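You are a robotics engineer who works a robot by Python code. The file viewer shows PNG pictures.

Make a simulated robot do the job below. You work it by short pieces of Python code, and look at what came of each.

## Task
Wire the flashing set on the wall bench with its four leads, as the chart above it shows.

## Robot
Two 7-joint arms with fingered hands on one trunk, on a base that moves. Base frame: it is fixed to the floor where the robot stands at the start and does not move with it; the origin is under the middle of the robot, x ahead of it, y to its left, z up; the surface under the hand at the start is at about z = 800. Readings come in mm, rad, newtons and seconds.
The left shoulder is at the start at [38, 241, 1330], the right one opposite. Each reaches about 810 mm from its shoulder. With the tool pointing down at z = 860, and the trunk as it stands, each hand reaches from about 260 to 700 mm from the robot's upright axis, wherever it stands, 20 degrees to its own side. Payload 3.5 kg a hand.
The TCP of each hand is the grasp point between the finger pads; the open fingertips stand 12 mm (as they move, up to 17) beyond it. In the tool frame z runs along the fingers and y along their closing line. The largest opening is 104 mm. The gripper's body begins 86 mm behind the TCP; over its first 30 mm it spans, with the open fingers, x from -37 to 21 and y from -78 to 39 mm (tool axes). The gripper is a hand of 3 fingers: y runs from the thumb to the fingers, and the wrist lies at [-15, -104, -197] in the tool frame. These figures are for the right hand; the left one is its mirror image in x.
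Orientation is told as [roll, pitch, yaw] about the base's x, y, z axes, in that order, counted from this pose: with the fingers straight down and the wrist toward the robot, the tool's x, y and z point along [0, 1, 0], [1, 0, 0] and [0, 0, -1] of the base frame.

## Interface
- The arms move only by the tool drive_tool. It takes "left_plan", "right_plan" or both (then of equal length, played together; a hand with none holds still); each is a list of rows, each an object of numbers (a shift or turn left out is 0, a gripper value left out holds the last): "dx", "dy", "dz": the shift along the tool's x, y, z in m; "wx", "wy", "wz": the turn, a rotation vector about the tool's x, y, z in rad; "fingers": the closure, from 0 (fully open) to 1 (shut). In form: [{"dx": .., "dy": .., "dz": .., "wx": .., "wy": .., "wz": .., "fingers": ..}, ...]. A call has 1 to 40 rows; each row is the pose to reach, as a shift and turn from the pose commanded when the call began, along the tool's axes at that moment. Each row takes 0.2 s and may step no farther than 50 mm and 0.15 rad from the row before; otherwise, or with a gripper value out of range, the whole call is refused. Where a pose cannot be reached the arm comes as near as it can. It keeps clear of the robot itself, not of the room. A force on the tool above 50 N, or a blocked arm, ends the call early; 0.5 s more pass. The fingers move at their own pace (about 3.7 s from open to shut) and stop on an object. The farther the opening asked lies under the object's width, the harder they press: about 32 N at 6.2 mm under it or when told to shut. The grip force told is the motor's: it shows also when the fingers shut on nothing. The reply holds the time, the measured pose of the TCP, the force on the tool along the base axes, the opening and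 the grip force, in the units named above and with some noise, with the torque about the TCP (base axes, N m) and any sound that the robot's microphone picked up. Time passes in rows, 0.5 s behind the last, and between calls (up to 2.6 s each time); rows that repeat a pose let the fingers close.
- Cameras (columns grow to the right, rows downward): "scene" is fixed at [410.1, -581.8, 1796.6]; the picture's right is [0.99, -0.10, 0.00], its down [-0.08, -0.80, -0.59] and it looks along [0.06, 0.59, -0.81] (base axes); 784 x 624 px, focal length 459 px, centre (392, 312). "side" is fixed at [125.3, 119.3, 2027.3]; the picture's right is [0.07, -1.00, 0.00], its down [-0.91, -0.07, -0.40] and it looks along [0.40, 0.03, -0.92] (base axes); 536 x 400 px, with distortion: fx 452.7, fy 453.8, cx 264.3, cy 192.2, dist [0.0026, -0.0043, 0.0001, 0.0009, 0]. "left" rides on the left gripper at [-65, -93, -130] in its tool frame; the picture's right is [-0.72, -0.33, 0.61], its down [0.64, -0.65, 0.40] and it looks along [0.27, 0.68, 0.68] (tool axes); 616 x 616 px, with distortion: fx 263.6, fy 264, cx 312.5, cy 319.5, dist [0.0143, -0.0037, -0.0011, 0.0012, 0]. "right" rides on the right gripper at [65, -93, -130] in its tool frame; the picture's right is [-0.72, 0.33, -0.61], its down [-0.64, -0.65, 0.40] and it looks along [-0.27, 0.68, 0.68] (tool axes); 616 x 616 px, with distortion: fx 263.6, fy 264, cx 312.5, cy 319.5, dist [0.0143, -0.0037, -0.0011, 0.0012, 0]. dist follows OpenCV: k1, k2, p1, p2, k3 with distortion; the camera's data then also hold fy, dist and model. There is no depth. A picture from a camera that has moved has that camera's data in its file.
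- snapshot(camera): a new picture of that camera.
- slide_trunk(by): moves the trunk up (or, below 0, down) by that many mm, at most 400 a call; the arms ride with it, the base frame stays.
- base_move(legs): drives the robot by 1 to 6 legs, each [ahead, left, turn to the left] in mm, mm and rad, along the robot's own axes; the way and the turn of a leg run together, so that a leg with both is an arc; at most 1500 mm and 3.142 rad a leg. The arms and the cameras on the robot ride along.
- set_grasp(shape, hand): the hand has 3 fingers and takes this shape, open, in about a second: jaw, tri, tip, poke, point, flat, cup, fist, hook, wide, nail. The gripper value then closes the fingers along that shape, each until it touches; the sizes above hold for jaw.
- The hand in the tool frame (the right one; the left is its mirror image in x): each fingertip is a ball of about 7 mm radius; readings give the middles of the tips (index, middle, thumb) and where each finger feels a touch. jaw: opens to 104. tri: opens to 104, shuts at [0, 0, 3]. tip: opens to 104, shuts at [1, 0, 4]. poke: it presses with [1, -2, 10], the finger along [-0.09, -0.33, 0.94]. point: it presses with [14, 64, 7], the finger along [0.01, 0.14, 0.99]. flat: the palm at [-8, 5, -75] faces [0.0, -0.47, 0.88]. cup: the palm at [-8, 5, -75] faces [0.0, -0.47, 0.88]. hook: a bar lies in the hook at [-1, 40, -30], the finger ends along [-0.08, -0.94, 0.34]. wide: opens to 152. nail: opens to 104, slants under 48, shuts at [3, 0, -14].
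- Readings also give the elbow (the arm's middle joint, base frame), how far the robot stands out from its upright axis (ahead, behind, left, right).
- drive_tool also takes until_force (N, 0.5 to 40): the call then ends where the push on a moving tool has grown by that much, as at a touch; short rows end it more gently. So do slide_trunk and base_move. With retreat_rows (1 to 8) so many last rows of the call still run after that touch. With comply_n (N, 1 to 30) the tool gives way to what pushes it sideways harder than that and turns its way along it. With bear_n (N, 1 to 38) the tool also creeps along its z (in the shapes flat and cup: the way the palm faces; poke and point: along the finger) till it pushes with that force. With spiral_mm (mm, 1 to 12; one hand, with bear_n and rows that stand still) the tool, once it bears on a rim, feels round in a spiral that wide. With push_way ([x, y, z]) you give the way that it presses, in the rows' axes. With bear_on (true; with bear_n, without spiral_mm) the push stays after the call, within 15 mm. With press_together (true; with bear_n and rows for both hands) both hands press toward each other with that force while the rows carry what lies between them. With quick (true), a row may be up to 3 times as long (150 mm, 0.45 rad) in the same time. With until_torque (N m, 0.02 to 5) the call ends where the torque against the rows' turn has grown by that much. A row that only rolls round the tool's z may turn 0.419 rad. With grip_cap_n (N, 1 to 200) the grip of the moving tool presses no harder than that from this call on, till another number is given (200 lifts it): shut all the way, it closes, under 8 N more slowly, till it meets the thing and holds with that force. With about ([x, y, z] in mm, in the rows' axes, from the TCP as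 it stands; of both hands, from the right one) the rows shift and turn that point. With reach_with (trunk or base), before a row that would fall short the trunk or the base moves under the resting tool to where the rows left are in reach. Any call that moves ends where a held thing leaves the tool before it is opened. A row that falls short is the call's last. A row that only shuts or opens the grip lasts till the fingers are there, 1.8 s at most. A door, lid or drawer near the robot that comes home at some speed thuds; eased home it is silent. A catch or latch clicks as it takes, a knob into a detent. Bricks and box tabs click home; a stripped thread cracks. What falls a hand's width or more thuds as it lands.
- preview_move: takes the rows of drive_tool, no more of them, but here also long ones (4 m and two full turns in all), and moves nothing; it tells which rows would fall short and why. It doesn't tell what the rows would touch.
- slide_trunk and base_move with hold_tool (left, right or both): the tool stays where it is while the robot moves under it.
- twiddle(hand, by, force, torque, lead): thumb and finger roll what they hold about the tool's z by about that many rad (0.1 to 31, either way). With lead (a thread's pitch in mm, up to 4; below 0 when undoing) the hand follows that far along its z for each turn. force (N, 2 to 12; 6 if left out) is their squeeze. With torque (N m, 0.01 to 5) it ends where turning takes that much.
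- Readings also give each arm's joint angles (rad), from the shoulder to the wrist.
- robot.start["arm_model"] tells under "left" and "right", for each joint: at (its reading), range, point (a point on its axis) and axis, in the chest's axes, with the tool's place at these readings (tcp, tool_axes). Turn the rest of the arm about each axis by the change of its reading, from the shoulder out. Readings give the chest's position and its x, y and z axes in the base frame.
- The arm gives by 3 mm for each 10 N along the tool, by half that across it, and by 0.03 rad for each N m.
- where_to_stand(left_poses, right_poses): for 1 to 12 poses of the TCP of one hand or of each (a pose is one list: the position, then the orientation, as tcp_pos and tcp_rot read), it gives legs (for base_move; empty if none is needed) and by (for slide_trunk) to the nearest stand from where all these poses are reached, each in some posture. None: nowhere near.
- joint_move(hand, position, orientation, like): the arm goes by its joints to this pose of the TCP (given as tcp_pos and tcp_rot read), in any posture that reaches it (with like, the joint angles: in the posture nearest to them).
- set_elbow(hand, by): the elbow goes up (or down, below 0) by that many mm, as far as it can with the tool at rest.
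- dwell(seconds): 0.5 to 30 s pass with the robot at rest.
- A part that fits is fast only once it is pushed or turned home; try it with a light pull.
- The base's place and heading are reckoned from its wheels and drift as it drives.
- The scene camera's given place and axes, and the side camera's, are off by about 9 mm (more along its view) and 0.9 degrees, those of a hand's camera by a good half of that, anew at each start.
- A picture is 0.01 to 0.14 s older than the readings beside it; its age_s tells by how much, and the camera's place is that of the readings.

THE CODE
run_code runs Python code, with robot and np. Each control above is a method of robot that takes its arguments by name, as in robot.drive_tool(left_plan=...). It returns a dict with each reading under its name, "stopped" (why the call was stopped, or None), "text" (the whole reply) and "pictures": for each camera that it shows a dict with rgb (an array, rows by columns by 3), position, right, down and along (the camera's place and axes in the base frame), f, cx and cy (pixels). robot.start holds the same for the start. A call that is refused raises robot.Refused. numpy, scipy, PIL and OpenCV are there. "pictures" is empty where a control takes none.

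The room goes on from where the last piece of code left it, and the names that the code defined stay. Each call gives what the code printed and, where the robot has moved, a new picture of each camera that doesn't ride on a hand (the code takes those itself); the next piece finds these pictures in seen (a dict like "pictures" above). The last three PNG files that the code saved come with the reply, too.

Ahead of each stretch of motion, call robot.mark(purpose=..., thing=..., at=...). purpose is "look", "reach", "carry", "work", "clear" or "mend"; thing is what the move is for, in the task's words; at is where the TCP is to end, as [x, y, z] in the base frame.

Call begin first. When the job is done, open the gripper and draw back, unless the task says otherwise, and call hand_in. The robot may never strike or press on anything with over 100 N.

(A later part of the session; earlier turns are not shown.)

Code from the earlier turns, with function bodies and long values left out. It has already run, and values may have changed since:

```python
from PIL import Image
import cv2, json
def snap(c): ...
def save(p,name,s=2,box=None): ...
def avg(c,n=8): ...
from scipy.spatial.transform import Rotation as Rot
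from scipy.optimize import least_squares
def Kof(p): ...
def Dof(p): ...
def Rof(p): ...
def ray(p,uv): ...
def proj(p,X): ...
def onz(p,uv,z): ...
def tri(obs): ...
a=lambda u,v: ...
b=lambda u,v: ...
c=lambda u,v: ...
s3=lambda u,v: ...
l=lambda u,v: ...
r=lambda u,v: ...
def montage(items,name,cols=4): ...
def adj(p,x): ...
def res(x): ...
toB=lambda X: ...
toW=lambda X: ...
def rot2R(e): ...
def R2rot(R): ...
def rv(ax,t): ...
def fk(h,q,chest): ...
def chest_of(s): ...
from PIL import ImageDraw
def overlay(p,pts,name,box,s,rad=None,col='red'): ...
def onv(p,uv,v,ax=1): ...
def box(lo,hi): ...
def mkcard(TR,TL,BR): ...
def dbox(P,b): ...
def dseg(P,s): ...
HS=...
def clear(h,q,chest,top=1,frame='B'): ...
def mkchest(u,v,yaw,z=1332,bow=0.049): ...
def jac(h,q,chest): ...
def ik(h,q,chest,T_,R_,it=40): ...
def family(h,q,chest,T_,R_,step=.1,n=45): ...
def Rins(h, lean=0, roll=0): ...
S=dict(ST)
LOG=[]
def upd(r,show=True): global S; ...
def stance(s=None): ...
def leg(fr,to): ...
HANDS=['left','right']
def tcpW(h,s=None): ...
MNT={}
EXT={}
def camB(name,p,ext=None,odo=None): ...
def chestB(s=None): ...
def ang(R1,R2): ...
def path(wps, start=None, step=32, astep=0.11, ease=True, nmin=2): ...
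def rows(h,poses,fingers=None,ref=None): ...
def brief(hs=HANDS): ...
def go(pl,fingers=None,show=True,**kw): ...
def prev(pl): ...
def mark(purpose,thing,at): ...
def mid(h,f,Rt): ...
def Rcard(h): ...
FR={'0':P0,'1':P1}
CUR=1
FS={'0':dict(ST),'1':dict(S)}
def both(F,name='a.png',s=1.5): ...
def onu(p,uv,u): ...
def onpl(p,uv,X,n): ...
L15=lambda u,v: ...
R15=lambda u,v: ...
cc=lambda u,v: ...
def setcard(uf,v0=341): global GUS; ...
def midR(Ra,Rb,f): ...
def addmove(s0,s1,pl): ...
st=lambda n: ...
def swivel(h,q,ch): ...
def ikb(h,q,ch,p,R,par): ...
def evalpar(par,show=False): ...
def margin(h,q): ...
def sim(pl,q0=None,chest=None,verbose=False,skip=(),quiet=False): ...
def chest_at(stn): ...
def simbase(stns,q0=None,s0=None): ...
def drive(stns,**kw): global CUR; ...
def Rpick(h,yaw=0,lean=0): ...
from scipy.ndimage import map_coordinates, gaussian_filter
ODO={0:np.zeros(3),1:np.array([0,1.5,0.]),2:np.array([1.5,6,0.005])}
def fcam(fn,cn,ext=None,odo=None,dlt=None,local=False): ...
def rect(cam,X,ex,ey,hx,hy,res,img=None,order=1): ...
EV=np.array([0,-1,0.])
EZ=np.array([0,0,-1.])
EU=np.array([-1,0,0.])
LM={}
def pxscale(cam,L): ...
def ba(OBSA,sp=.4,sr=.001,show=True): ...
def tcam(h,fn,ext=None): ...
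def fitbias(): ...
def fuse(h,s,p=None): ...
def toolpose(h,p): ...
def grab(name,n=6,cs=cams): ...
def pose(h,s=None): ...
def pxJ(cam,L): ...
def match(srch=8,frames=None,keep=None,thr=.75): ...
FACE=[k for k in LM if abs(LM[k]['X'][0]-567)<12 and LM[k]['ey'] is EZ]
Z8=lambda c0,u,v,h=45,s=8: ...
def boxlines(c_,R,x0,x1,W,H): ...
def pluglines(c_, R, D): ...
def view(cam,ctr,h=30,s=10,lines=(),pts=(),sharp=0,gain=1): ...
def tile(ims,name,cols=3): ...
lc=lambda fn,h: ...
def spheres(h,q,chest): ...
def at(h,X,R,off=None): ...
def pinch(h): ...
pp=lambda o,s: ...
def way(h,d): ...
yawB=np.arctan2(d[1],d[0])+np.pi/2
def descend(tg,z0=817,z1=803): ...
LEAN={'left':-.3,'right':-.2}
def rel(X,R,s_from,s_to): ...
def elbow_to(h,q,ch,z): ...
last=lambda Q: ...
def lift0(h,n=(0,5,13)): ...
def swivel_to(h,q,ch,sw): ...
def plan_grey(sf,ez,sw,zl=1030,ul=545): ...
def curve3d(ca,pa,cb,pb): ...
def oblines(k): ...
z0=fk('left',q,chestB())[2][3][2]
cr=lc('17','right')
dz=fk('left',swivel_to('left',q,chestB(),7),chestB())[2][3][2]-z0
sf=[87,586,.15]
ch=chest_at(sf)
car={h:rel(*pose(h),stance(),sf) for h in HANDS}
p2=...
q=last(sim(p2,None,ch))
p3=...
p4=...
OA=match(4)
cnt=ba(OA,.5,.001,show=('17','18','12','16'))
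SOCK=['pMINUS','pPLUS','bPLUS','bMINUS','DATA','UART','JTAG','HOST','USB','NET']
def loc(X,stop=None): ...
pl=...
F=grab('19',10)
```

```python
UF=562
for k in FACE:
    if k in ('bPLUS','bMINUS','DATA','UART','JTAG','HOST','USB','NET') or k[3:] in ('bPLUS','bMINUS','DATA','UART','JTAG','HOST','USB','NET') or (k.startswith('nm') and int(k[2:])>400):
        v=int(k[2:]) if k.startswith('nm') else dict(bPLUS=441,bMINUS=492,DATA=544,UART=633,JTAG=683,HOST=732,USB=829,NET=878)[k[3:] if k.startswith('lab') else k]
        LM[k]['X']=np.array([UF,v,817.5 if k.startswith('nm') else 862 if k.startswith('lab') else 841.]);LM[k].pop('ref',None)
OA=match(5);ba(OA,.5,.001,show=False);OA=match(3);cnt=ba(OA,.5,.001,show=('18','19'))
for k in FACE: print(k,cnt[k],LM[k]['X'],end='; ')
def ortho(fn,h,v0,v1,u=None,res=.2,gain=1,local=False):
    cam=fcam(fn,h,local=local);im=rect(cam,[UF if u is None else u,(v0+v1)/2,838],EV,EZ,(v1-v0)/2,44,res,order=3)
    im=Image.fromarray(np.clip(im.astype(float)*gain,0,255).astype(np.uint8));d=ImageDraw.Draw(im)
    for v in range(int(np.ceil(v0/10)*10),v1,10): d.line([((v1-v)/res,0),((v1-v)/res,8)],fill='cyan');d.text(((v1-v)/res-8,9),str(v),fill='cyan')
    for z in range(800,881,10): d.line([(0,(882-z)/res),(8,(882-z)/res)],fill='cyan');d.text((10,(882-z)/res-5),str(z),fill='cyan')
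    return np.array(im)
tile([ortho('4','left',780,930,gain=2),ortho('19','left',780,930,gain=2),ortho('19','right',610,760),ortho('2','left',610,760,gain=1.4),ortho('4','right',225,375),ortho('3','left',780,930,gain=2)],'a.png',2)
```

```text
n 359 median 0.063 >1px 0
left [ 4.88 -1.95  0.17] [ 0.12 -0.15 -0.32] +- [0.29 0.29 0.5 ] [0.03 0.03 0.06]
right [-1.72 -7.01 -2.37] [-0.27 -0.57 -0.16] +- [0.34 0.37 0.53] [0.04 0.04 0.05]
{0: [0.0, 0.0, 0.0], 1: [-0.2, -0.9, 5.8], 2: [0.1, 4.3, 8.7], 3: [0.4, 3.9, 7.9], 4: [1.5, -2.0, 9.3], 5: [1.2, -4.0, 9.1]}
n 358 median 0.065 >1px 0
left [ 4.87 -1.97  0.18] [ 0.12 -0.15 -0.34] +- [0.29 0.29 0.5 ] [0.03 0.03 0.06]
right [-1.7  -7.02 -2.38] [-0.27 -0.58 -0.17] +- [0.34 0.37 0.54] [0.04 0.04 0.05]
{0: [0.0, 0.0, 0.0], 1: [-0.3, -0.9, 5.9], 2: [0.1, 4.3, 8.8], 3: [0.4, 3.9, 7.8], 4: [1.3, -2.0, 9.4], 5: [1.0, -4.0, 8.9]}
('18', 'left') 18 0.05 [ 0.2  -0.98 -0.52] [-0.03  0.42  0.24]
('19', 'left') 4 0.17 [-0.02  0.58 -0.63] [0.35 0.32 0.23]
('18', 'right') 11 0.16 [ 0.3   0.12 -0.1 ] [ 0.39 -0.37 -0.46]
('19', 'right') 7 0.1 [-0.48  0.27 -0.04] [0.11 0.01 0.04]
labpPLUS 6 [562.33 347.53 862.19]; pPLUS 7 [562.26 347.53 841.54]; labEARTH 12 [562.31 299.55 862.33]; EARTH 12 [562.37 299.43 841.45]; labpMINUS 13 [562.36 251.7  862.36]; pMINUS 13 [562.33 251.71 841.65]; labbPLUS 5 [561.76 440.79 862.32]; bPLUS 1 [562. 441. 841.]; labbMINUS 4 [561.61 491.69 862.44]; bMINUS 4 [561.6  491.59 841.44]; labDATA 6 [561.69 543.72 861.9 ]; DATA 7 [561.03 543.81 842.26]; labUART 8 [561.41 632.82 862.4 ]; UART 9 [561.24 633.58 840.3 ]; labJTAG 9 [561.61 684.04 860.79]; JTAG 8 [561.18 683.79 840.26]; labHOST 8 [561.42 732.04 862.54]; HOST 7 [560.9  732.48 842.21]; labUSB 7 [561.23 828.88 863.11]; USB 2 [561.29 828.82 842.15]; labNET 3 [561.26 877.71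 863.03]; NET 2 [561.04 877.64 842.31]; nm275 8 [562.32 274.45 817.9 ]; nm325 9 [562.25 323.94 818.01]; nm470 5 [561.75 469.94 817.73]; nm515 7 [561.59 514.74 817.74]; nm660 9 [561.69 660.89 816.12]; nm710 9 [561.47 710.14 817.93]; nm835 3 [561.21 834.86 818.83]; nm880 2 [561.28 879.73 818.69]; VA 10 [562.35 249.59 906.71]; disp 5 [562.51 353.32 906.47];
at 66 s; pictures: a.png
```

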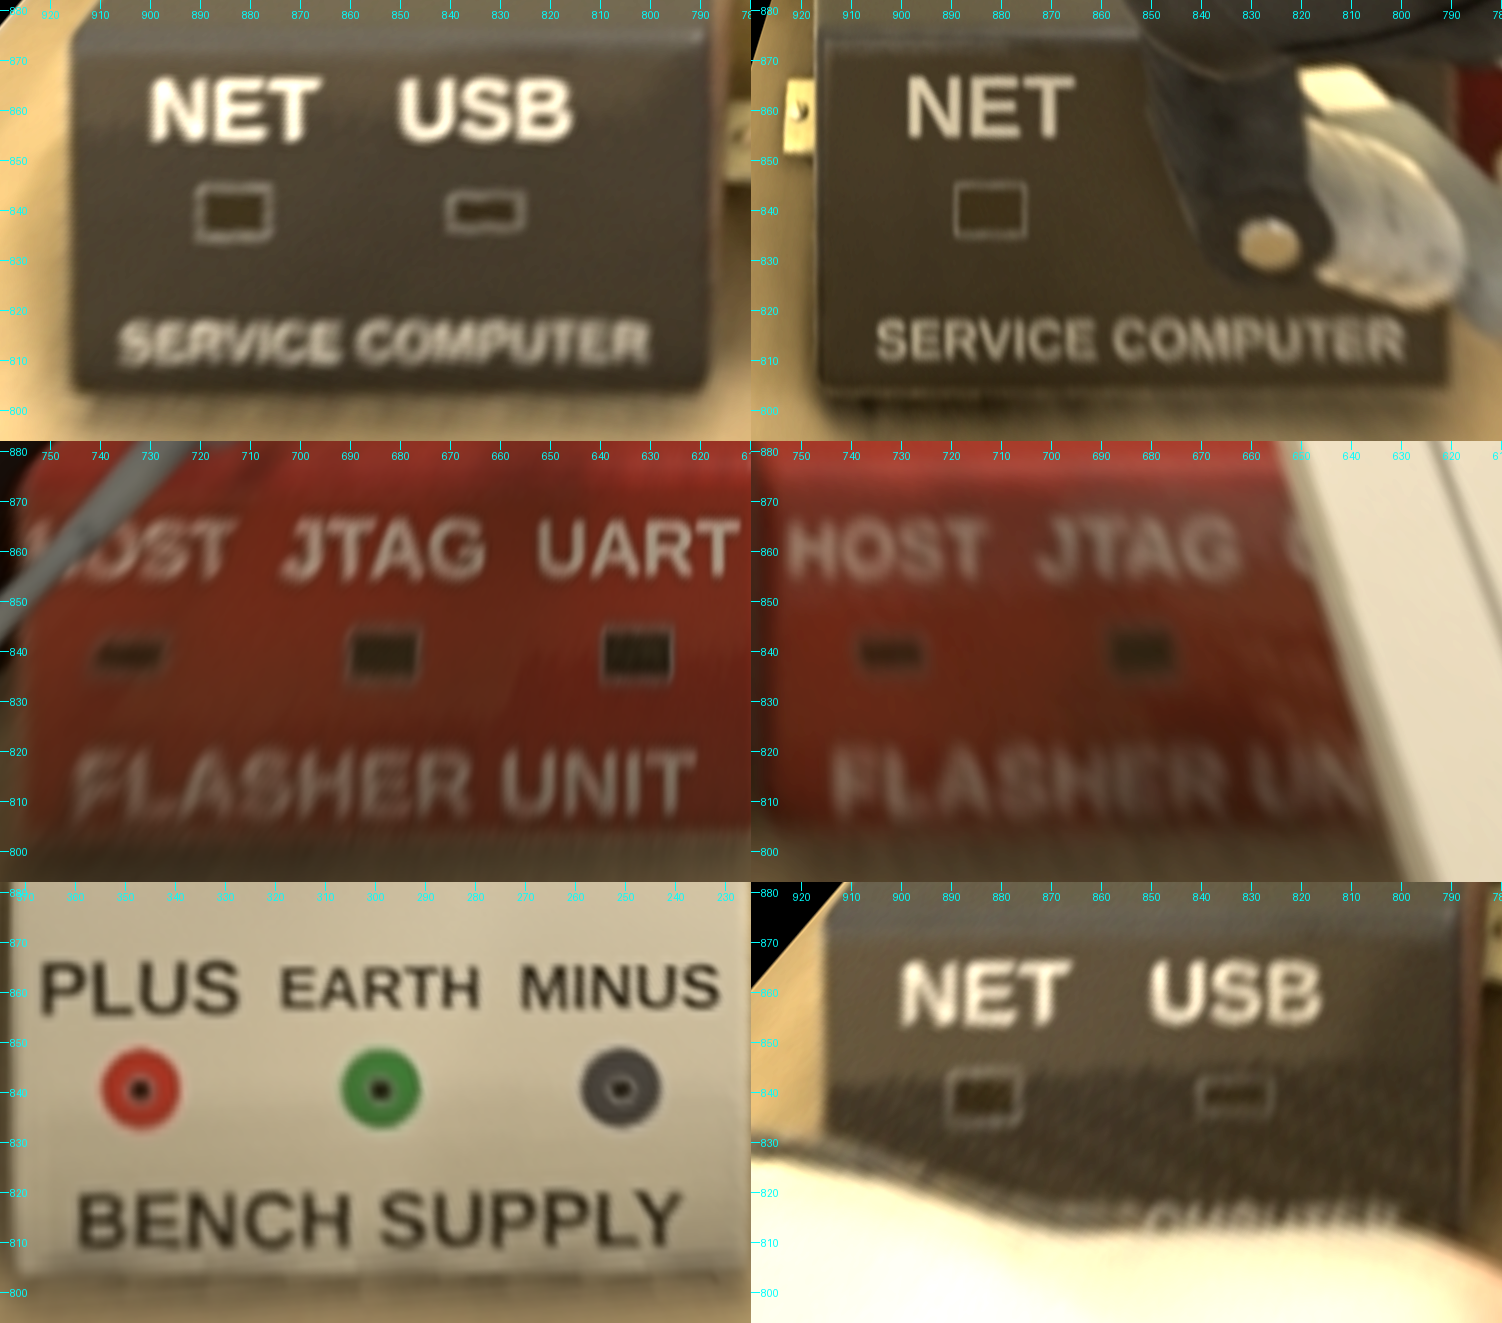

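```python
for k,(u,v) in dict(t1=(400,260),t2=(500,120),t3=(500,20),t4=(680,60),t5=(680,-40),t6=(420,200),t7=(500,520),t8=(500,620),t9=(480,850),t10=(500,760)).items():
    LM[k]=dict(X=np.array([u,v,801.]),ex=EV,ey=EU,h=(22,18),fr=None)
LM['bsL']=dict(X=np.array([446,757,803.]),ex=EV,ey=EU,h=(16,16),fr='after');LM['bsR']=dict(X=np.array([446,345,803.]),ex=EV,ey=EU,h=(16,16),fr='after')
OA=match(4);cnt=ba(OA,.5,.001,show=False)
for k in LM:
    if k[0]=='t' or k[:2]=='bs': print(k,cnt[k],LM[k]['X'],end='; ')
tile([view(tcam('left','19'),(312,362),34,12,sharp=1.5,gain=1.5),view(tcam('right','19'),(315,360),34,12,sharp=1,gain=1.3)],'a.png')
ims=[]
for h in HANDS:
    o='left' if h=='right' else 'right';T,R=pose(o)
    ims.append(view(lc('19',h),T+R@MNT[o][0],34,8,pts=[T+R@MNT[o][0],T+R@(MNT[o][0]+EXT[o][:3])]))
    print(proj(lc('19',h),[T+R@MNT[o][0],T+R@(MNT[o][0]+EXT[o][:3])]))
tile(ims,'b.png')
```

```text
n 411 median 0.07 >1px 2
left [ 4.97 -2.04 -0.2 ] [ 0.1  -0.17 -0.33] +- [0.27 0.28 0.41] [0.03 0.03 0.05]
right [-1.54 -7.3  -2.48] [-0.29 -0.59 -0.16] +- [0.29 0.33 0.45] [0.04 0.04 0.05]
{0: [0.0, 0.0, 0.0], 1: [-0.3, -1.0, 6.0], 2: [-0.1, 4.1, 8.4], 3: [0.4, 4.1, 7.7], 4: [1.4, -1.7, 9.0], 5: [1.3, -3.6, 9.1]}
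tri 1 [ 446.88 -153.18  812.  ]; t1 3 [399.8  260.26 800.07]; t2 3 [499.08 118.71 801.61]; t3 2 [499.09  19.85 804.51]; t4 17 [679.37  60.01 801.17]; t5 11 [677.39 -38.88 802.11]; t6 2 [422.11 200.49 794.75]; t7 1 [500. 520. 801.]; t8 2 [500.3  620.19 801.55]; t9 0 [480. 850. 801.]; t10 4 [500.02 760.19 801.18]; bsL 5 [446.04 757.77 804.62]; bsR 4 [446.07 344.51 804.48]; view origin 278 328
view origin 281 326
view origin 67 18
[[100.99  51.8 ]
 [ 98.42  50.75]]
view origin 326 41
[[359.96  75.37]
 [364.54  79.45]]
at 66 s; pictures: a.png, b.png
```

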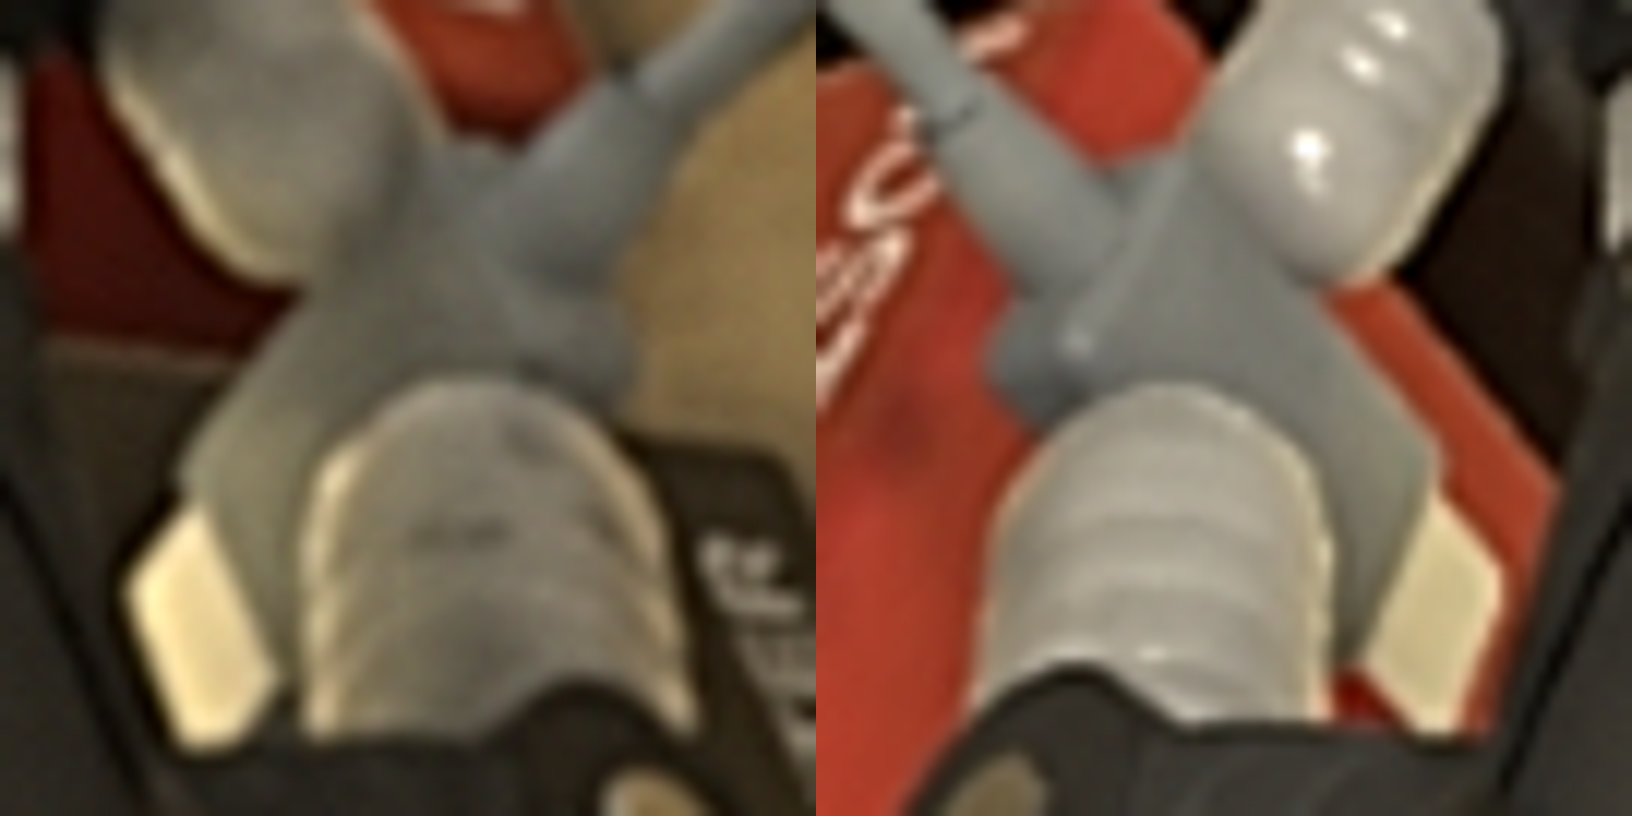

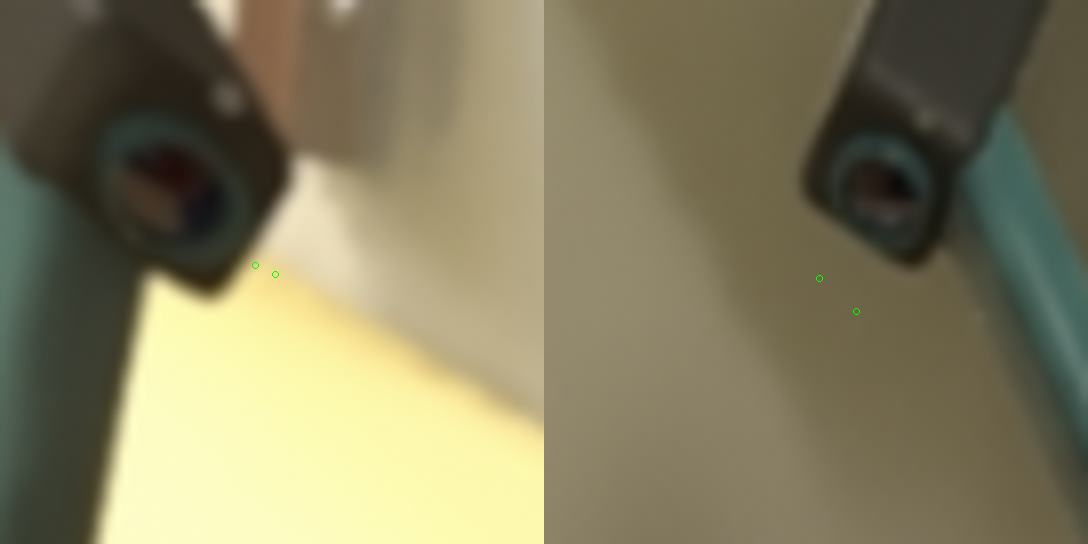

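```python
HS[0]=('cam',[71,-108,-145],19)
ZT=801.0
_s=np.random.RandomState(0).randn(400,3);SPH=_s/np.linalg.norm(_s,axis=1)[:,None]
def parts(D):
    L,W,H,r1,l_,w_,h_,r2=D
    return [(np.array([-L/2,0,0]),np.array([L/2-r1,W/2-r1,H/2-r1]),r1),(np.array([(l_-4)/2,0,0]),np.maximum(np.array([(l_+4)/2-r2,w_/2-r2,h_/2-r2]),1e-3),r2)]
def rays(cam,uv):
    n=cv2.undistortPoints(np.array(uv,float).reshape(-1,1,2),Kof(cam),Dof(cam))[:,0];d=np.c_[n,np.ones(len(n))]@Rof(cam);return d/np.linalg.norm(d,axis=1)[:,None]
def raysdf(o,d,c_,R,part):
    o=(o-c_)@R-part[0];d=d@R;t=-(d@o)[:,None]+np.linspace(-25,25,201)[None]
    q=np.abs(o+d[:,None]*t[...,None])-part[1];return (np.linalg.norm(np.maximum(q,0),axis=2)+np.minimum(q.max(2),0)).min(1)-part[2]
def contour(cam,c_,R,D,occ=None):
    out=[];PS=parts(D)
    for i,(pc,hh,r_) in enumerate(PS):
        P=(pc+np.sign(SPH)*hh+SPH*r_)@R.T+c_;hl=cv2.convexHull(proj(cam,P).astype(np.float32))[:,0].astype(float);hl=np.vstack([hl,hl[:1]])
        t=np.r_[0,np.cumsum(np.linalg.norm(np.diff(hl,axis=0),axis=1))];s=np.arange(0,t[-1],1.);ip=lambda s:np.c_[np.interp(s%t[-1],t,hl[:,0]),np.interp(s%t[-1],t,hl[:,1])]
        p=ip(s);tg=ip(s+1.5)-ip(s-1.5);ln=np.linalg.norm(tg,axis=1);n=np.c_[tg[:,1],-tg[:,0]]/ln[:,None];n*=np.sign(((p-p.mean(0))*n).sum(1))[:,None]
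        d=rays(cam,p);ok=ln>2.93
        if i==1: ok&=raysdf(cam['position'],d,c_,R,PS[0])>1.2
        else: ok&=raysdf(cam['position'],d,c_,R,(np.array([-D[0]-9,0,0]),np.array([5.5,1e-3,1e-3]),3.5))>1.0
        if occ is not None: ok&=~occ(p,d)
        out+=[(i,a_,b_) for a_,b_ in zip(p[ok],n[ok])]
    return out
def edges(cam,ct,rng=2.,thr=5):
    img=cam['rgb'].astype(float);ts=np.arange(-rng-.5,rng+.51,.125);out=[]
    P=np.array([p+ts[:,None]*n for _,p,n in ct]);x0,y0=np.maximum(P.reshape(-1,2).min(0).astype(int)-8,0);x1,y1=P.reshape(-1,2).max(0).astype(int)+9
    V=np.stack([map_coordinates(img[y0:y1,x0:x1,k],[P[...,1]-y0,P[...,0]-x0],order=3,mode='nearest') for k in range(3)],-1)
    G=np.linalg.norm(V[:,8:]-V[:,:-8],axis=2);tt=ts[4:-4]
    for (i,p,n),g in zip(ct,G):
        j=g.argmax()
        if 0<j<len(g)-1 and g[j]>thr: out.append((i,p+tt[j]*n,min(1,g[j]/25)))
    return out
def fitplug(views,x0,sig,mu=None,extra=None,its=(3,2,1.3,1.0)):
    # views: [(cam,occ,fun)] with fun(x)->(c,R,D)
    x=np.array(x0,float);mu=x.copy() if mu is None else np.array(mu,float);sig=np.array(sig,float)
    for rg in its:
        E=[]
        for cam,occ,fun in views:
            e=edges(cam,contour(cam,*fun(x),occ),rg);E.append((np.array([q[0] for q in e]),rays(cam,[q[1] for q in e]),np.array([q[2] for q in e]),e))
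        def rs(x):
            o=[(x-mu)/sig]+([extra(x)] if extra else [])
            for (cam,occ,fun),(ii,d,w,_) in zip(views,E):
                c_,R,D=fun(x);k=cam['f']/np.linalg.norm(c_-cam['position'])
                for i,pt in enumerate(parts(D)):
                    if (ii==i).any(): e=raysdf(cam['position'],d[ii==i],c_,R,pt)*k/.4;o.append(np.sign(e)*np.sqrt(np.log1p(e*e))*w[ii==i]*.7)
            return np.concatenate(o)
        so=least_squares(rs,x,x_scale=np.minimum(sig,1),diff_step=None,max_nfev=25);x=so.x
    return x,np.sqrt(np.diag(np.linalg.inv(so.jac.T@so.jac))),E
def showfit(cam,occ,cRD,e=(),h=34,s=8,gain=1.3):
    u,v=np.round(proj(cam,cRD[0]-cRD[1][:,0]*6)).astype(int);img=cam['rgb'].astype(float);img=img+(img-cv2.GaussianBlur(img,(0,0),1.1))
    im=Image.fromarray(np.clip(img*gain,0,255).astype(np.uint8)).crop((u-h,v-h,u+h,v+h)).resize((2*h*s,2*h*s),Image.BICUBIC);d=ImageDraw.Draw(im)
    for _,p,_ in contour(cam,*cRD,occ): x_,y_=(p+.5-[u-h,v-h])*s;d.ellipse([x_-1,y_-1,x_+1,y_+1],fill='cyan')
    for _,p,w in e: x_,y_=(p+.5-[u-h,v-h])*s;d.ellipse([x_-1,y_-1,x_+1,y_+1],fill='magenta')
    return np.array(im)
def ontable(i): return lambda x:(np.array([x[8+3*i],x[9+3*i],ZT+x[2]/2]),rv([0,0,1],x[10+3*i]),x[:8])
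polyocc=lambda polys:(lambda p,d:np.array([any(cv2.pointPolygonTest(np.array(pg,np.float32),(float(q[0]),float(q[1])),False)>=0 for pg in polys) for q in p]))
vw=[(lc('13','right'),None,ontable(0)),(lc('12','right'),None,ontable(1)),(lc('8','left'),None,ontable(2)),(lc('10','left'),polyocc([[(302,365),(335,362),(340,400),(302,400)],[(275,350),(285,362),(293,398),(275,398)]]),ontable(3))]
x0=[24,15,8,1,9,12,4,.6, 486.5,-28,yawB-np.pi/2, 470.5,-88.5,-np.pi/2-.15, 471.5,273,np.pi/2, 471.5,273,np.pi/2]
x,sd_,E=fitplug(vw,x0,[2,2,1,.3,2,2,1,.3]+[3,3,.1]*4);print(x,'\n',sd_)
tile([showfit(cm,oc,fn(x),e[3],30,7) for (cm,oc,fn),e in zip(vw,E)],'a.png',4)
```

```text
[ 24.77  16.15   7.74   1.22  10.43  12.13   4.86   0.49 486.22 -28.85  -2.05 471.05 -90.71  -1.73 473.57 274.81   1.47 472.15 274.76   1.58] 
 [0.31 0.14 0.45 0.27 0.3  0.2  0.64 0.28 0.14 0.27 0.   0.18 0.33 0.01 0.26 0.45 0.02 0.36 0.49 0.02]
at 66 s; pictures: a.png
```

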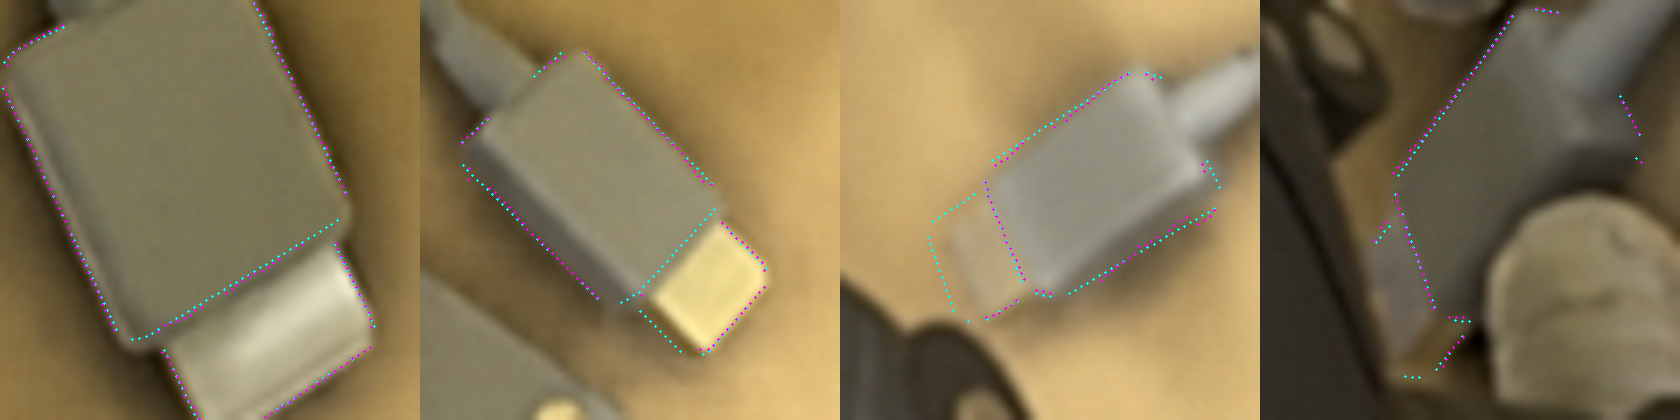

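```python
x0=[26,16,8,1.2,10,12,4.5,.4, 485.6,-30,-2.05, 470.8,-92,-1.73, 472.3,274.8,np.pi/2, 472.2,274.8,np.pi/2]
x,sd_,E=fitplug(vw,x0,[2,2,1,.3,2,2,1,.3]+[3,3,.1]*4,its=(2,2,1.3,1));print(x,'\n',sd_)
tile([showfit(cm,oc,fn(x),e[3],36,6) for (cm,oc,fn),e in zip(vw,E)],'a.png',4)
DG=x[:8].copy()
def R_inhand(h,lean):  # plug axes in the tool frame for a level plug
    return Rins(h,lean).T
def touches(h,s):
    import re
    for ln in s['text'].split('\n'):
        if ln.startswith(h+'_touch'):
            return eval(ln.split(':',1)[1].replace(' -,',' None,').replace('[-,','[None,').replace(' -]',' None]'))
def handocc(h,cam,tips):
    def occ(p,d):
        o=cam['position'];res=np.zeros(len(p),bool);m=np.array([1 if h=='right' else -1,1,1])
        th=np.array(tips[2]);ix=np.array(tips[0])
        for c_,r_ in [(th+[0,0,.5],10.0),(th+[0,-7,-2],9.8),(th+[0,-14,-5],9.8),(ix,8.3)]:
            res|=np.linalg.norm(np.cross(d,c_-o),axis=1)<r_
        pg=[(270,340),(281,366),(293,389),(345,387),(345,420),(270,420)] if h=='left' else [(360,330),(348,350),(338.5,385),(285,383),(285,420),(360,420)]
        return res|polyocc([pg])(p,d)
    return occ
def fithand(h,fn,D,x0,nt=3,its=(2.5,2,1.3,1),sig=(2,2,2,.06,.06,.06),mu=None):
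    cam=tcam(h,fn);ss=[s for s in LOG if s['time']<=FS[fn]['time']][-nt:]
    tips=np.mean([s[h+'_fingertips'] for s in ss],0);tc=[touches(h,s) for s in ss];tc=[t for t in tc if t and t[0] and t[2]]
    ymid=np.mean([(t[0][1]+t[2][1])/2 for t in tc]+[(tips[0][1]+tips[2][1])/2+.4]*2)
    Rn=R_inhand(h,LEAN[h]);fun=lambda x:(x[:3],Rn@Rot.from_rotvec(x[3:]).as_matrix(),D)
    pm=np.array([(tips[0][0]+tips[2][0])/2,ymid,-11.5])
    def extra(x):
        c_,R,_=fun(x);return np.array([((pm-c_)@R[:,1])/.35])
    occ=handocc(h,cam,tips)
    x,sd_,E=fitplug([(cam,occ,fun)],x0,sig,mu=np.r_[x0[:3],0,0,0] if mu is None else mu,extra=extra,its=its)
    c_,R,_=fun(x);print(h,fn,'front',x[:3],'roll,pitch,yaw deg',np.degrees(x[3:]),'+-',sd_[:3],np.degrees(sd_[3:]),'tip',c_+R[:,0]*D[4],'ymid',round(ymid,2),len(E[0][3]))
    return x,(c_,R),showfit(cam,occ,fun(x),E[0][3])
ims=[];XH={};PH={}
for h,fns,x0 in (('left',('13','18','19'),[17.5,-1,-4.5,0,0,0]),('right',('15','18','19'),[-17.5,-1,-6,0,0,0])):
    for fn in fns:
        XH[h],PH[h],im=fithand(h,fn,DG,np.array(x0),nt=1 if fn=='15' else 3);ims.append(im)
tile(ims,'b.png')
```

```text
[ 26.26  16.2    7.74   1.39   8.99  12.15   4.45   0.36 485.56 -30.13  -2.05 470.84 -92.14  -1.73 473.52 274.56   1.47 472.08 276.25   1.58] 
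 [0.14 0.14 0.45 0.26 0.12 0.2  0.6  0.28 0.07 0.09 0.   0.19 0.13 0.01 0.28 0.42 0.02 0.4  0.45 0.02]
left 13 front [20.49 -1.12 -4.04] roll,pitch,yaw deg [ 1.59 -2.16  0.17] +- [0.62 0.83 0.99] [2.68 2.14 1.93] tip [29.17 -1.14 -1.71] ymid -0.94 30
left 18 front [16.85 -1.6  -3.71] roll,pitch,yaw deg [ 0.4  -0.15 -0.48] +- [1.53 0.84 0.96] [3.34 2.19 2.18] tip [25.44 -1.53 -1.07] ymid -1.78 21
left 19 front [17.11 -1.5  -4.58] roll,pitch,yaw deg [ 0.41  0.36 -1.25] +- [0.65 0.77 0.9 ] [3.23 1.94 1.96] tip [25.68 -1.3  -1.87] ymid -2.0 28
right 15 front [-17.26  -0.77  -6.3 ] roll,pitch,yaw deg [ 0.23  0.35 -0.36] +- [0.73 0.6  0.79] [3.35 2.32 1.65] tip [-26.06  -0.83  -4.46] ymid -0.65 23
right 18 front [-16.64  -1.4   -5.51] roll,pitch,yaw deg [ 0.15 -0.06 -0.78] +- [0.66 0.75 0.83] [3.26 2.17 2.01] tip [-25.45  -1.53  -3.73] ymid -1.14 28
right 19 front [-16.48  -1.09  -5.72] roll,pitch,yaw deg [-0.09 -0.14  0.2 ] +- [0.72 0.72 0.83] [3.16 2.05 1.89] tip [-25.3   -1.06  -3.96] ymid -1.18 22
at 66 s; pictures: a.png, b.png
```

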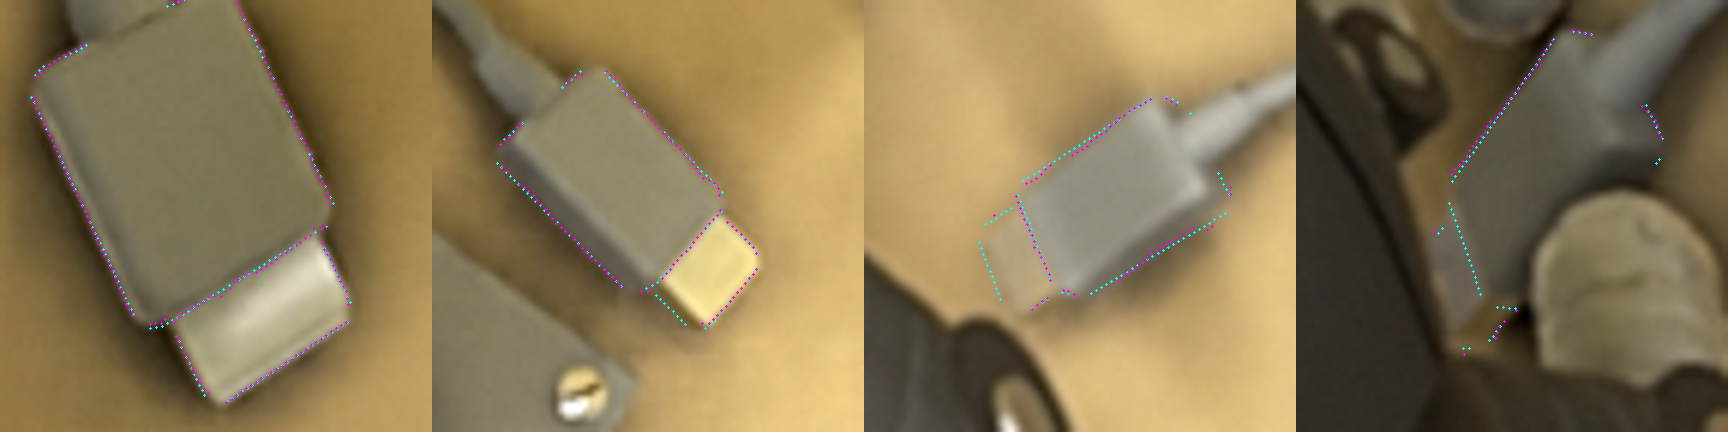

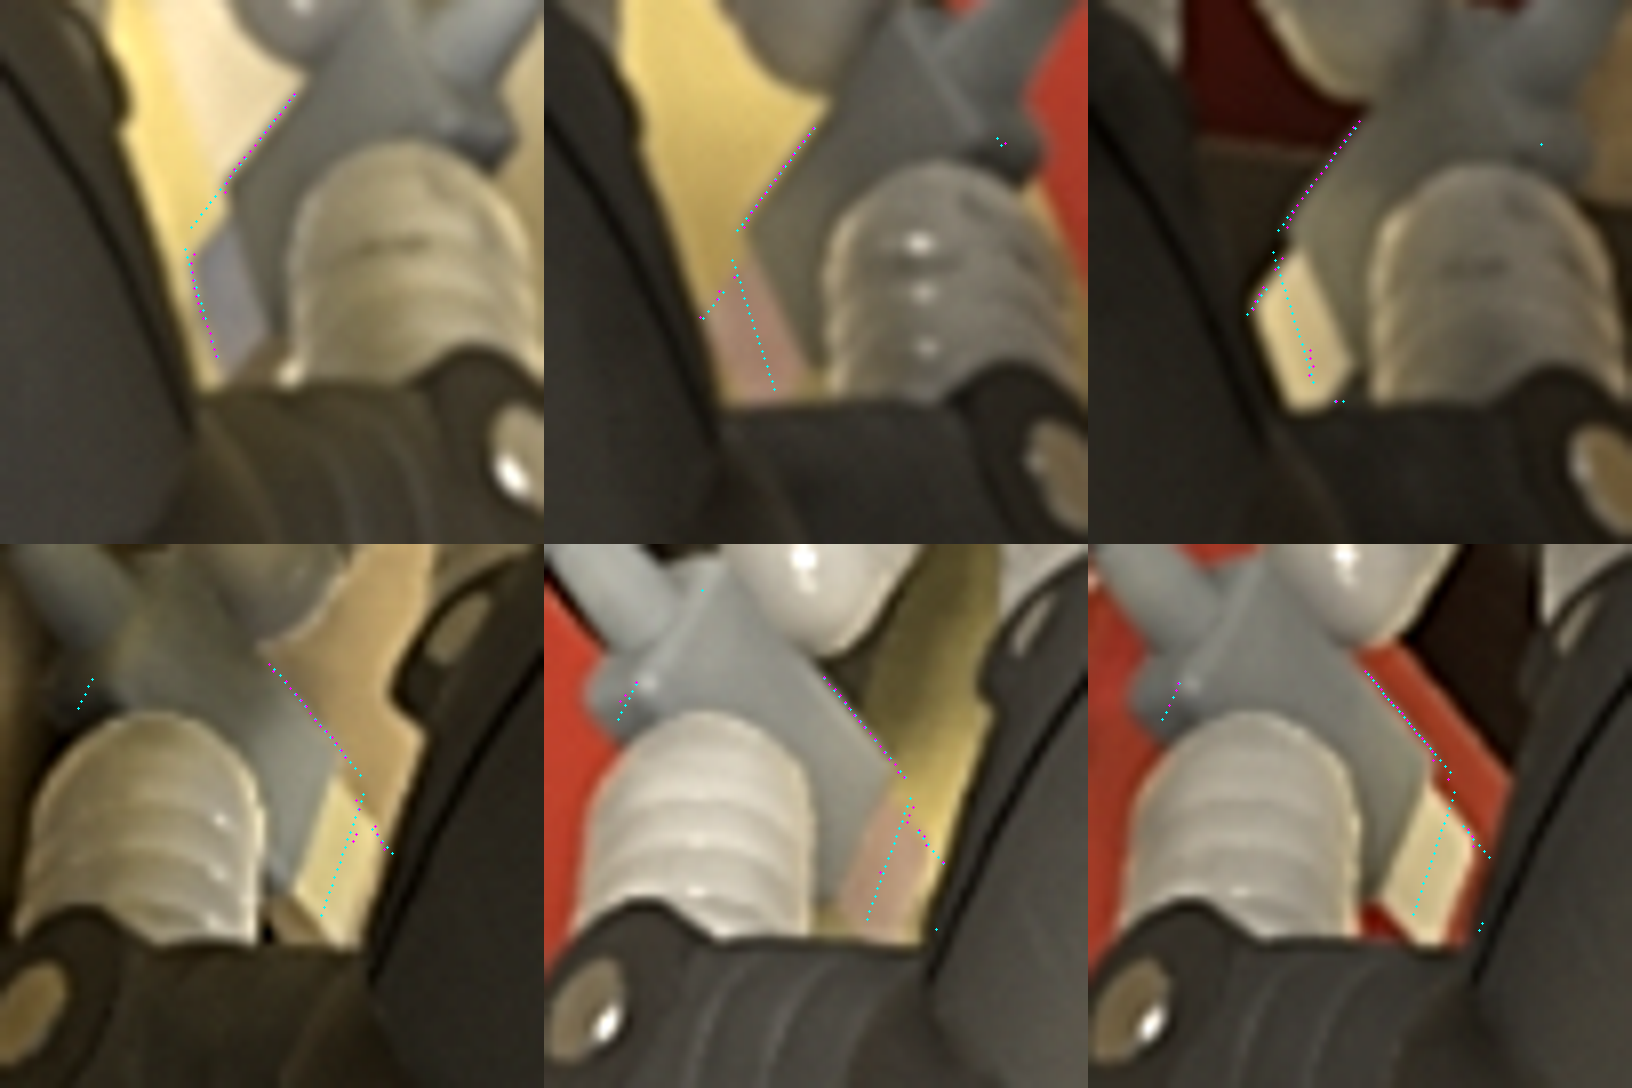

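```python
DG=np.array([26.1,16.1,8,1.4,9,12.1,4.5,.35])
ims=[]
for h,fns,x0 in (('left',('13','18','19'),[13.3,-1.5,-5.6,0,0,0]),('right',('15','18','19'),[-13.4,-1,-6.4,0,0,0])):
    for fn in fns:
        XH[h],PH[h],im=fithand(h,fn,DG,np.array(x0),nt=1 if fn=='15' else 3,sig=(2,2,2,.1,.1,.1));ims.append(im)
tile(ims,'b.png')
```

```text
left 13 front [14.66  0.03 -4.83] roll,pitch,yaw deg [ 0.64 -2.18 -3.12] +- [0.31 0.4  0.5 ] [1.89 0.84 0.96] tip [23.34  0.52 -2.5 ] ymid -0.94 47
left 18 front [13.34 -2.49 -4.84] roll,pitch,yaw deg [-3.16  0.38  2.74] +- [0.31 0.45 0.5 ] [1.99 1.04 1.15] tip [21.91 -2.92 -2.12] ymid -1.78 43
left 19 front [13.28 -1.84 -5.94] roll,pitch,yaw deg [-4.4  -2.98 -0.16] +- [0.29 0.37 0.46] [2.   0.96 0.82] tip [22.   -1.83 -3.73] ymid -2.0 48
right 15 front [-13.32  -1.    -7.6 ] roll,pitch,yaw deg [-0.26 -4.7  -1.21] +- [0.38 0.43 0.58] [2.17 1.2  1.26] tip [-22.26  -1.19  -6.54] ymid -0.65 53
right 18 front [-13.19  -2.58  -7.28] roll,pitch,yaw deg [ 0.79 -4.25 -5.34] +- [0.23 0.36 0.42] [2.46 0.84 0.86] tip [-22.08  -3.42  -6.15] ymid -1.14 58
right 19 front [-12.99  -1.01  -6.18] roll,pitch,yaw deg [ 3.83 -1.12  0.03] +- [0.26 0.36 0.41] [1.61 0.74 0.8 ] tip [-21.85  -1.01  -4.57] ymid -1.18 61
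at 66 s; pictures: b.png
```

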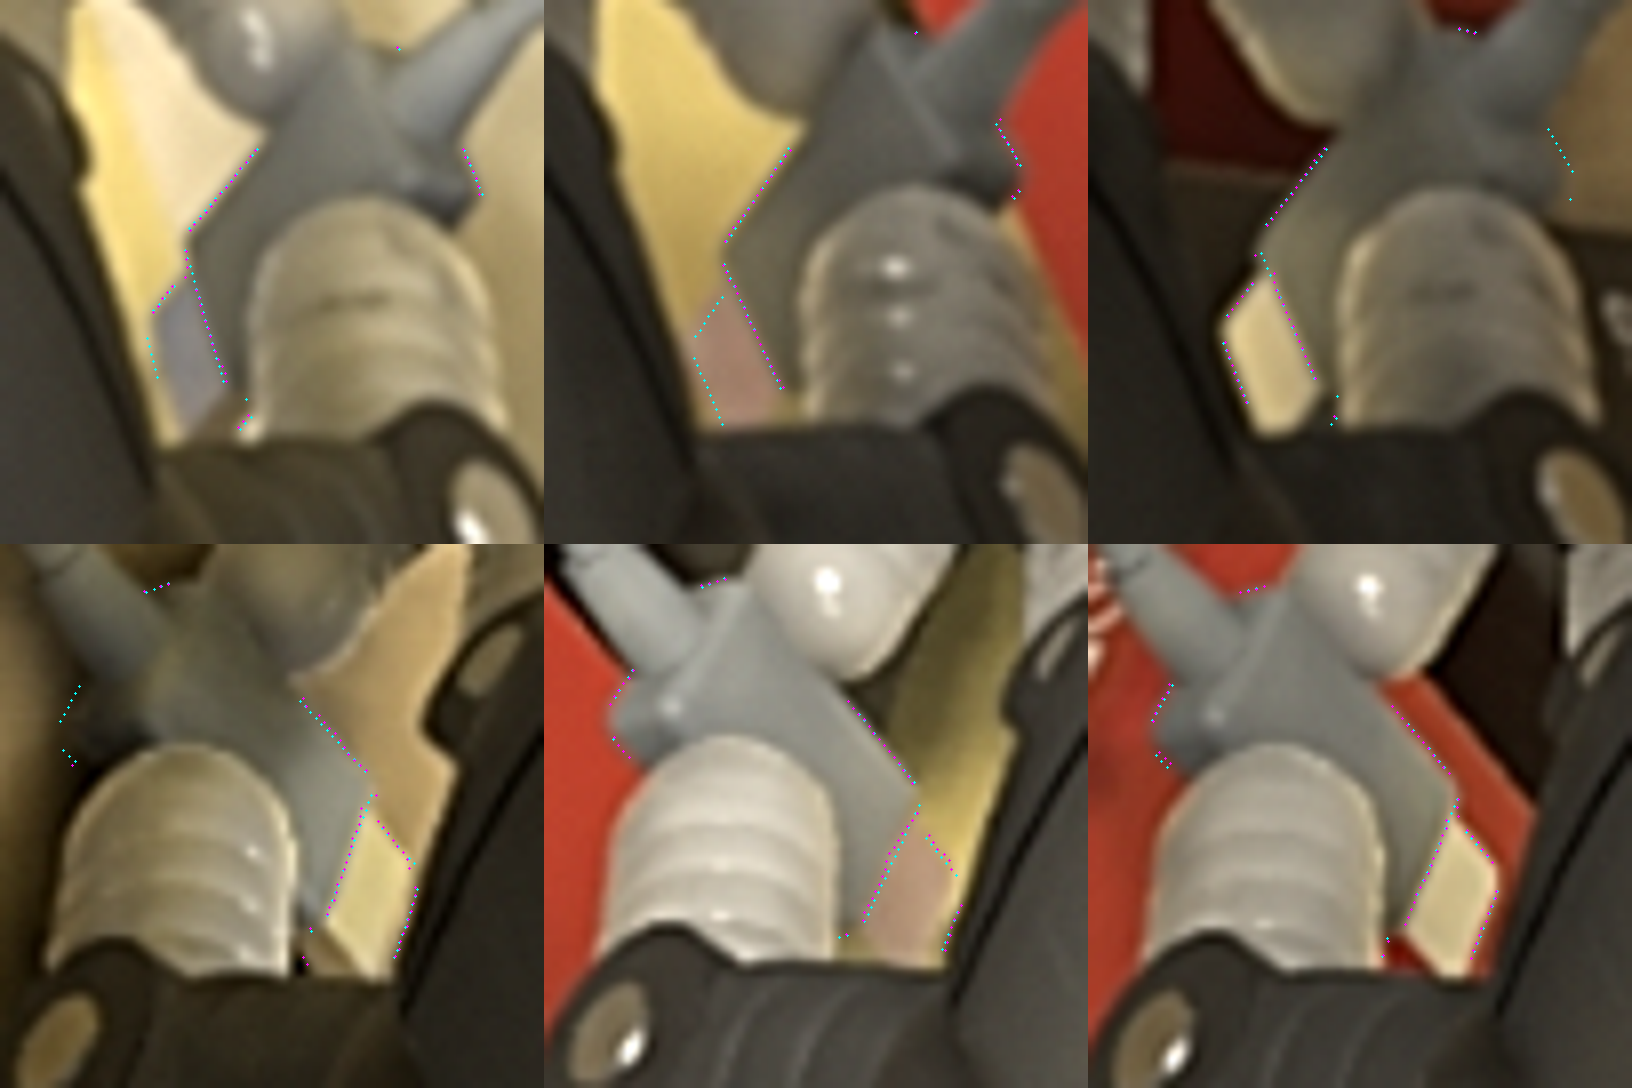

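```python
UF=561.3
def dark_centre(fn,h,v,z=841,u=None):
    return None
SK={'USB':np.array([561.2,832.1,841.0])}
def Rface(): return rv([0,0,1],-ODO[CUR][2]+.002)
def tgt(h,sock,gap,D,ph=None,dv=0,dz=0,sl=None):
    c_,Rp=ph or PH[h];R=Rface()@Rp.T;tip=c_+Rp[:,0]*D[4]
    return ((loc(SK[sock]) if sl is None else sl)+Rface()@[-gap,dv,dz]-R@tip,R)
def tipnow(h,D):
    T,R=pose(h);c_,Rp=PH[h];return T+R@(c_+Rp[:,0]*D[4])
ph=(np.array([13.3,-2,-5.6]),R_inhand('left',-.3)@Rot.from_rotvec(np.radians([-3,-1.5,.5])).as_matrix())
t_=tgt('left','USB',6,DG,ph);print(t_[0],R2rot(t_[1]))
pl=path({'left':[t_],'right':[at('right',[545,704,895],Rins('right',-.2))]},step=10);sim(pl);
```

```text
[539.33 833.91 831.92] [ 0.27  0.05 -1.59]
left 6 rows, unreached 0 margin (0.63, 6, 0) dq 0.04 end q [ 0.48  0.24 -0.27  1.14  0.95 -1.33 -1.8 ] elbow [ 226.  915. 1074.] [(16.9, 'lwall', 'elbow', 0), (20.2, 'blk', 'mid', 5), (38.7, 'table', 'tip', 5), (45.3, 'red', 'fing', 3)]
right 6 rows, unreached 0 margin (0.52, 3, 2) dq 0.02 end q [ 1.33  0.14 -2.05  1.23  1.38 -0.32 -0.24] elbow [ 446.  380. 1232.] [(25.4, 'red', 'ttip', 5), (35.1, 'card', 'cam', 0), (64.9, 'blk', 'fing', 5), (87.5, 'gus', 'cam', 5)]
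arm-arm 52
at 66 s; pictures: none, as the robot has not moved
```

```python
mark('carry','grey lead to service computer USB',t_[0])
go(pl);F=grab('20',12);both(F)
OA=match(3,['20'],OA);cnt=ba(OA,.5,.001,show=('20',))
XH['left'],PH['left'],im=fithand('left','20',DG,XH['left'],sig=(2,2,2,.06,.06,.06))
def tipglobal(h,fn,D):
    # plug tip through the picture's own refined camera pose
    tc=tcam(h,fn);gc=fcam(fn,h);c_,Rp=PH[h];M=Rof(gc).T@Rof(tc)
    return gc['position']+M@(c_+Rp[:,0]*D[4]-tc['position']),np.degrees(Rot.from_matrix(M@Rp).as_rotvec())
print(tipglobal('left','20',DG),SK['USB'],tipnow('left',DG)-loc(SK['USB']))
def socklines(X,w,h_): return boxlines(np.array(X),np.eye(3),0,.01,w,h_)
tile([im,view(fcam('20','left'),(305,372),34,8,socklines(SK['USB'],12.4,4.9),sharp=1,gain=1.8),view(fcam('20','right'),SK['USB'],34,8,socklines(SK['USB'],12.4,4.9),sharp=1,gain=1.8)],'b.png')
tile([ortho('4','left',780,930,gain=2),ortho('20','left',780,930,gain=2)],'c.png')
```

```text
t 67.7 stopped None stance [ 91.07 586.71   0.15] chest z 1331.3
  | left_touch: [[0.2, 7.3, -10.3], -, [-1.6, -9.1, -12.3]]
  | right_touch: [[-1.0, 6.7, -9.1], -, [1.4, -8.9, -10.0]]
  | left joints allow a turn about the tool's z of: [1.92, -1.222]
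  | right joints allow a turn about the tool's z of: [0.0, 0.0]
  | stops so far: 1
left pos [539.92 833.34 831.95] rpy [0.278, 0.051, -1.589] F [ 0.67 -0.4   0.1 ] M [0.01 0.   0.01] w 10.9 grip 8.3
   q [ 0.48  0.24 -0.27  1.14  0.95 -1.32 -1.8 ] elbow [ 223.  914. 1072.] tips [[-3.9, 12.0, -14.3], [9.4, -1.8, -59.1], [-1.8, -14.6, -13.9]]
right pos [550.16 703.91 881.33] rpy [-0.201, -0.001, 1.575] F [ 0.15 -0.28 -0.6 ] M [-0.01 -0.02  0.  ] w 9.8 grip 18.2
   q [ 1.33  0.15 -2.04  1.23  1.38 -0.33 -0.25] elbow [ 445.  378. 1228.] tips [[3.9, 11.9, -13.1], [-8.4, -1.6, -57.6], [2.8, -15.9, -13.6]]
n 419 median 0.075 >1px 2
left [ 4.94 -1.98 -0.13] [ 0.1  -0.17 -0.32] +- [0.26 0.27 0.4 ] [0.03 0.03 0.05]
right [-1.49 -7.25 -2.45] [-0.28 -0.59 -0.16] +- [0.28 0.32 0.44] [0.04 0.03 0.05]
{0: [0.0, 0.0, 0.0], 1: [-0.2, -1.1, 6.0], 2: [-0.1, 4.1, 8.3], 3: [0.4, 4.1, 7.7], 4: [1.4, -1.9, 9.0], 5: [1.2, -3.7, 9.1]}
('20', 'left') 5 0.14 [-0.27  0.35 -0.64] [0.73 0.22 0.2 ]
('20', 'right') 3 0.1 [-0.37  0.37  0.07] [ 0.22  0.19 -0.21]
left 20 front [14.39 -1.38 -5.63] roll,pitch,yaw deg [-1.79 -2.16 -0.85] +- [0.32 0.45 0.56] [2.22 1.21 1.18] tip [23.08 -1.25 -3.29] ymid -1.65 47
(array([556.35, 830.95, 840.86]), array([ 1.18, -0.89, -1.34])) [561.2 832.1 841. ] [-4.59 -1.45  0.51]
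view origin 271 338
view origin 294 255
at 68 s; pictures: scene, side, a.png, b.png, c.png
```

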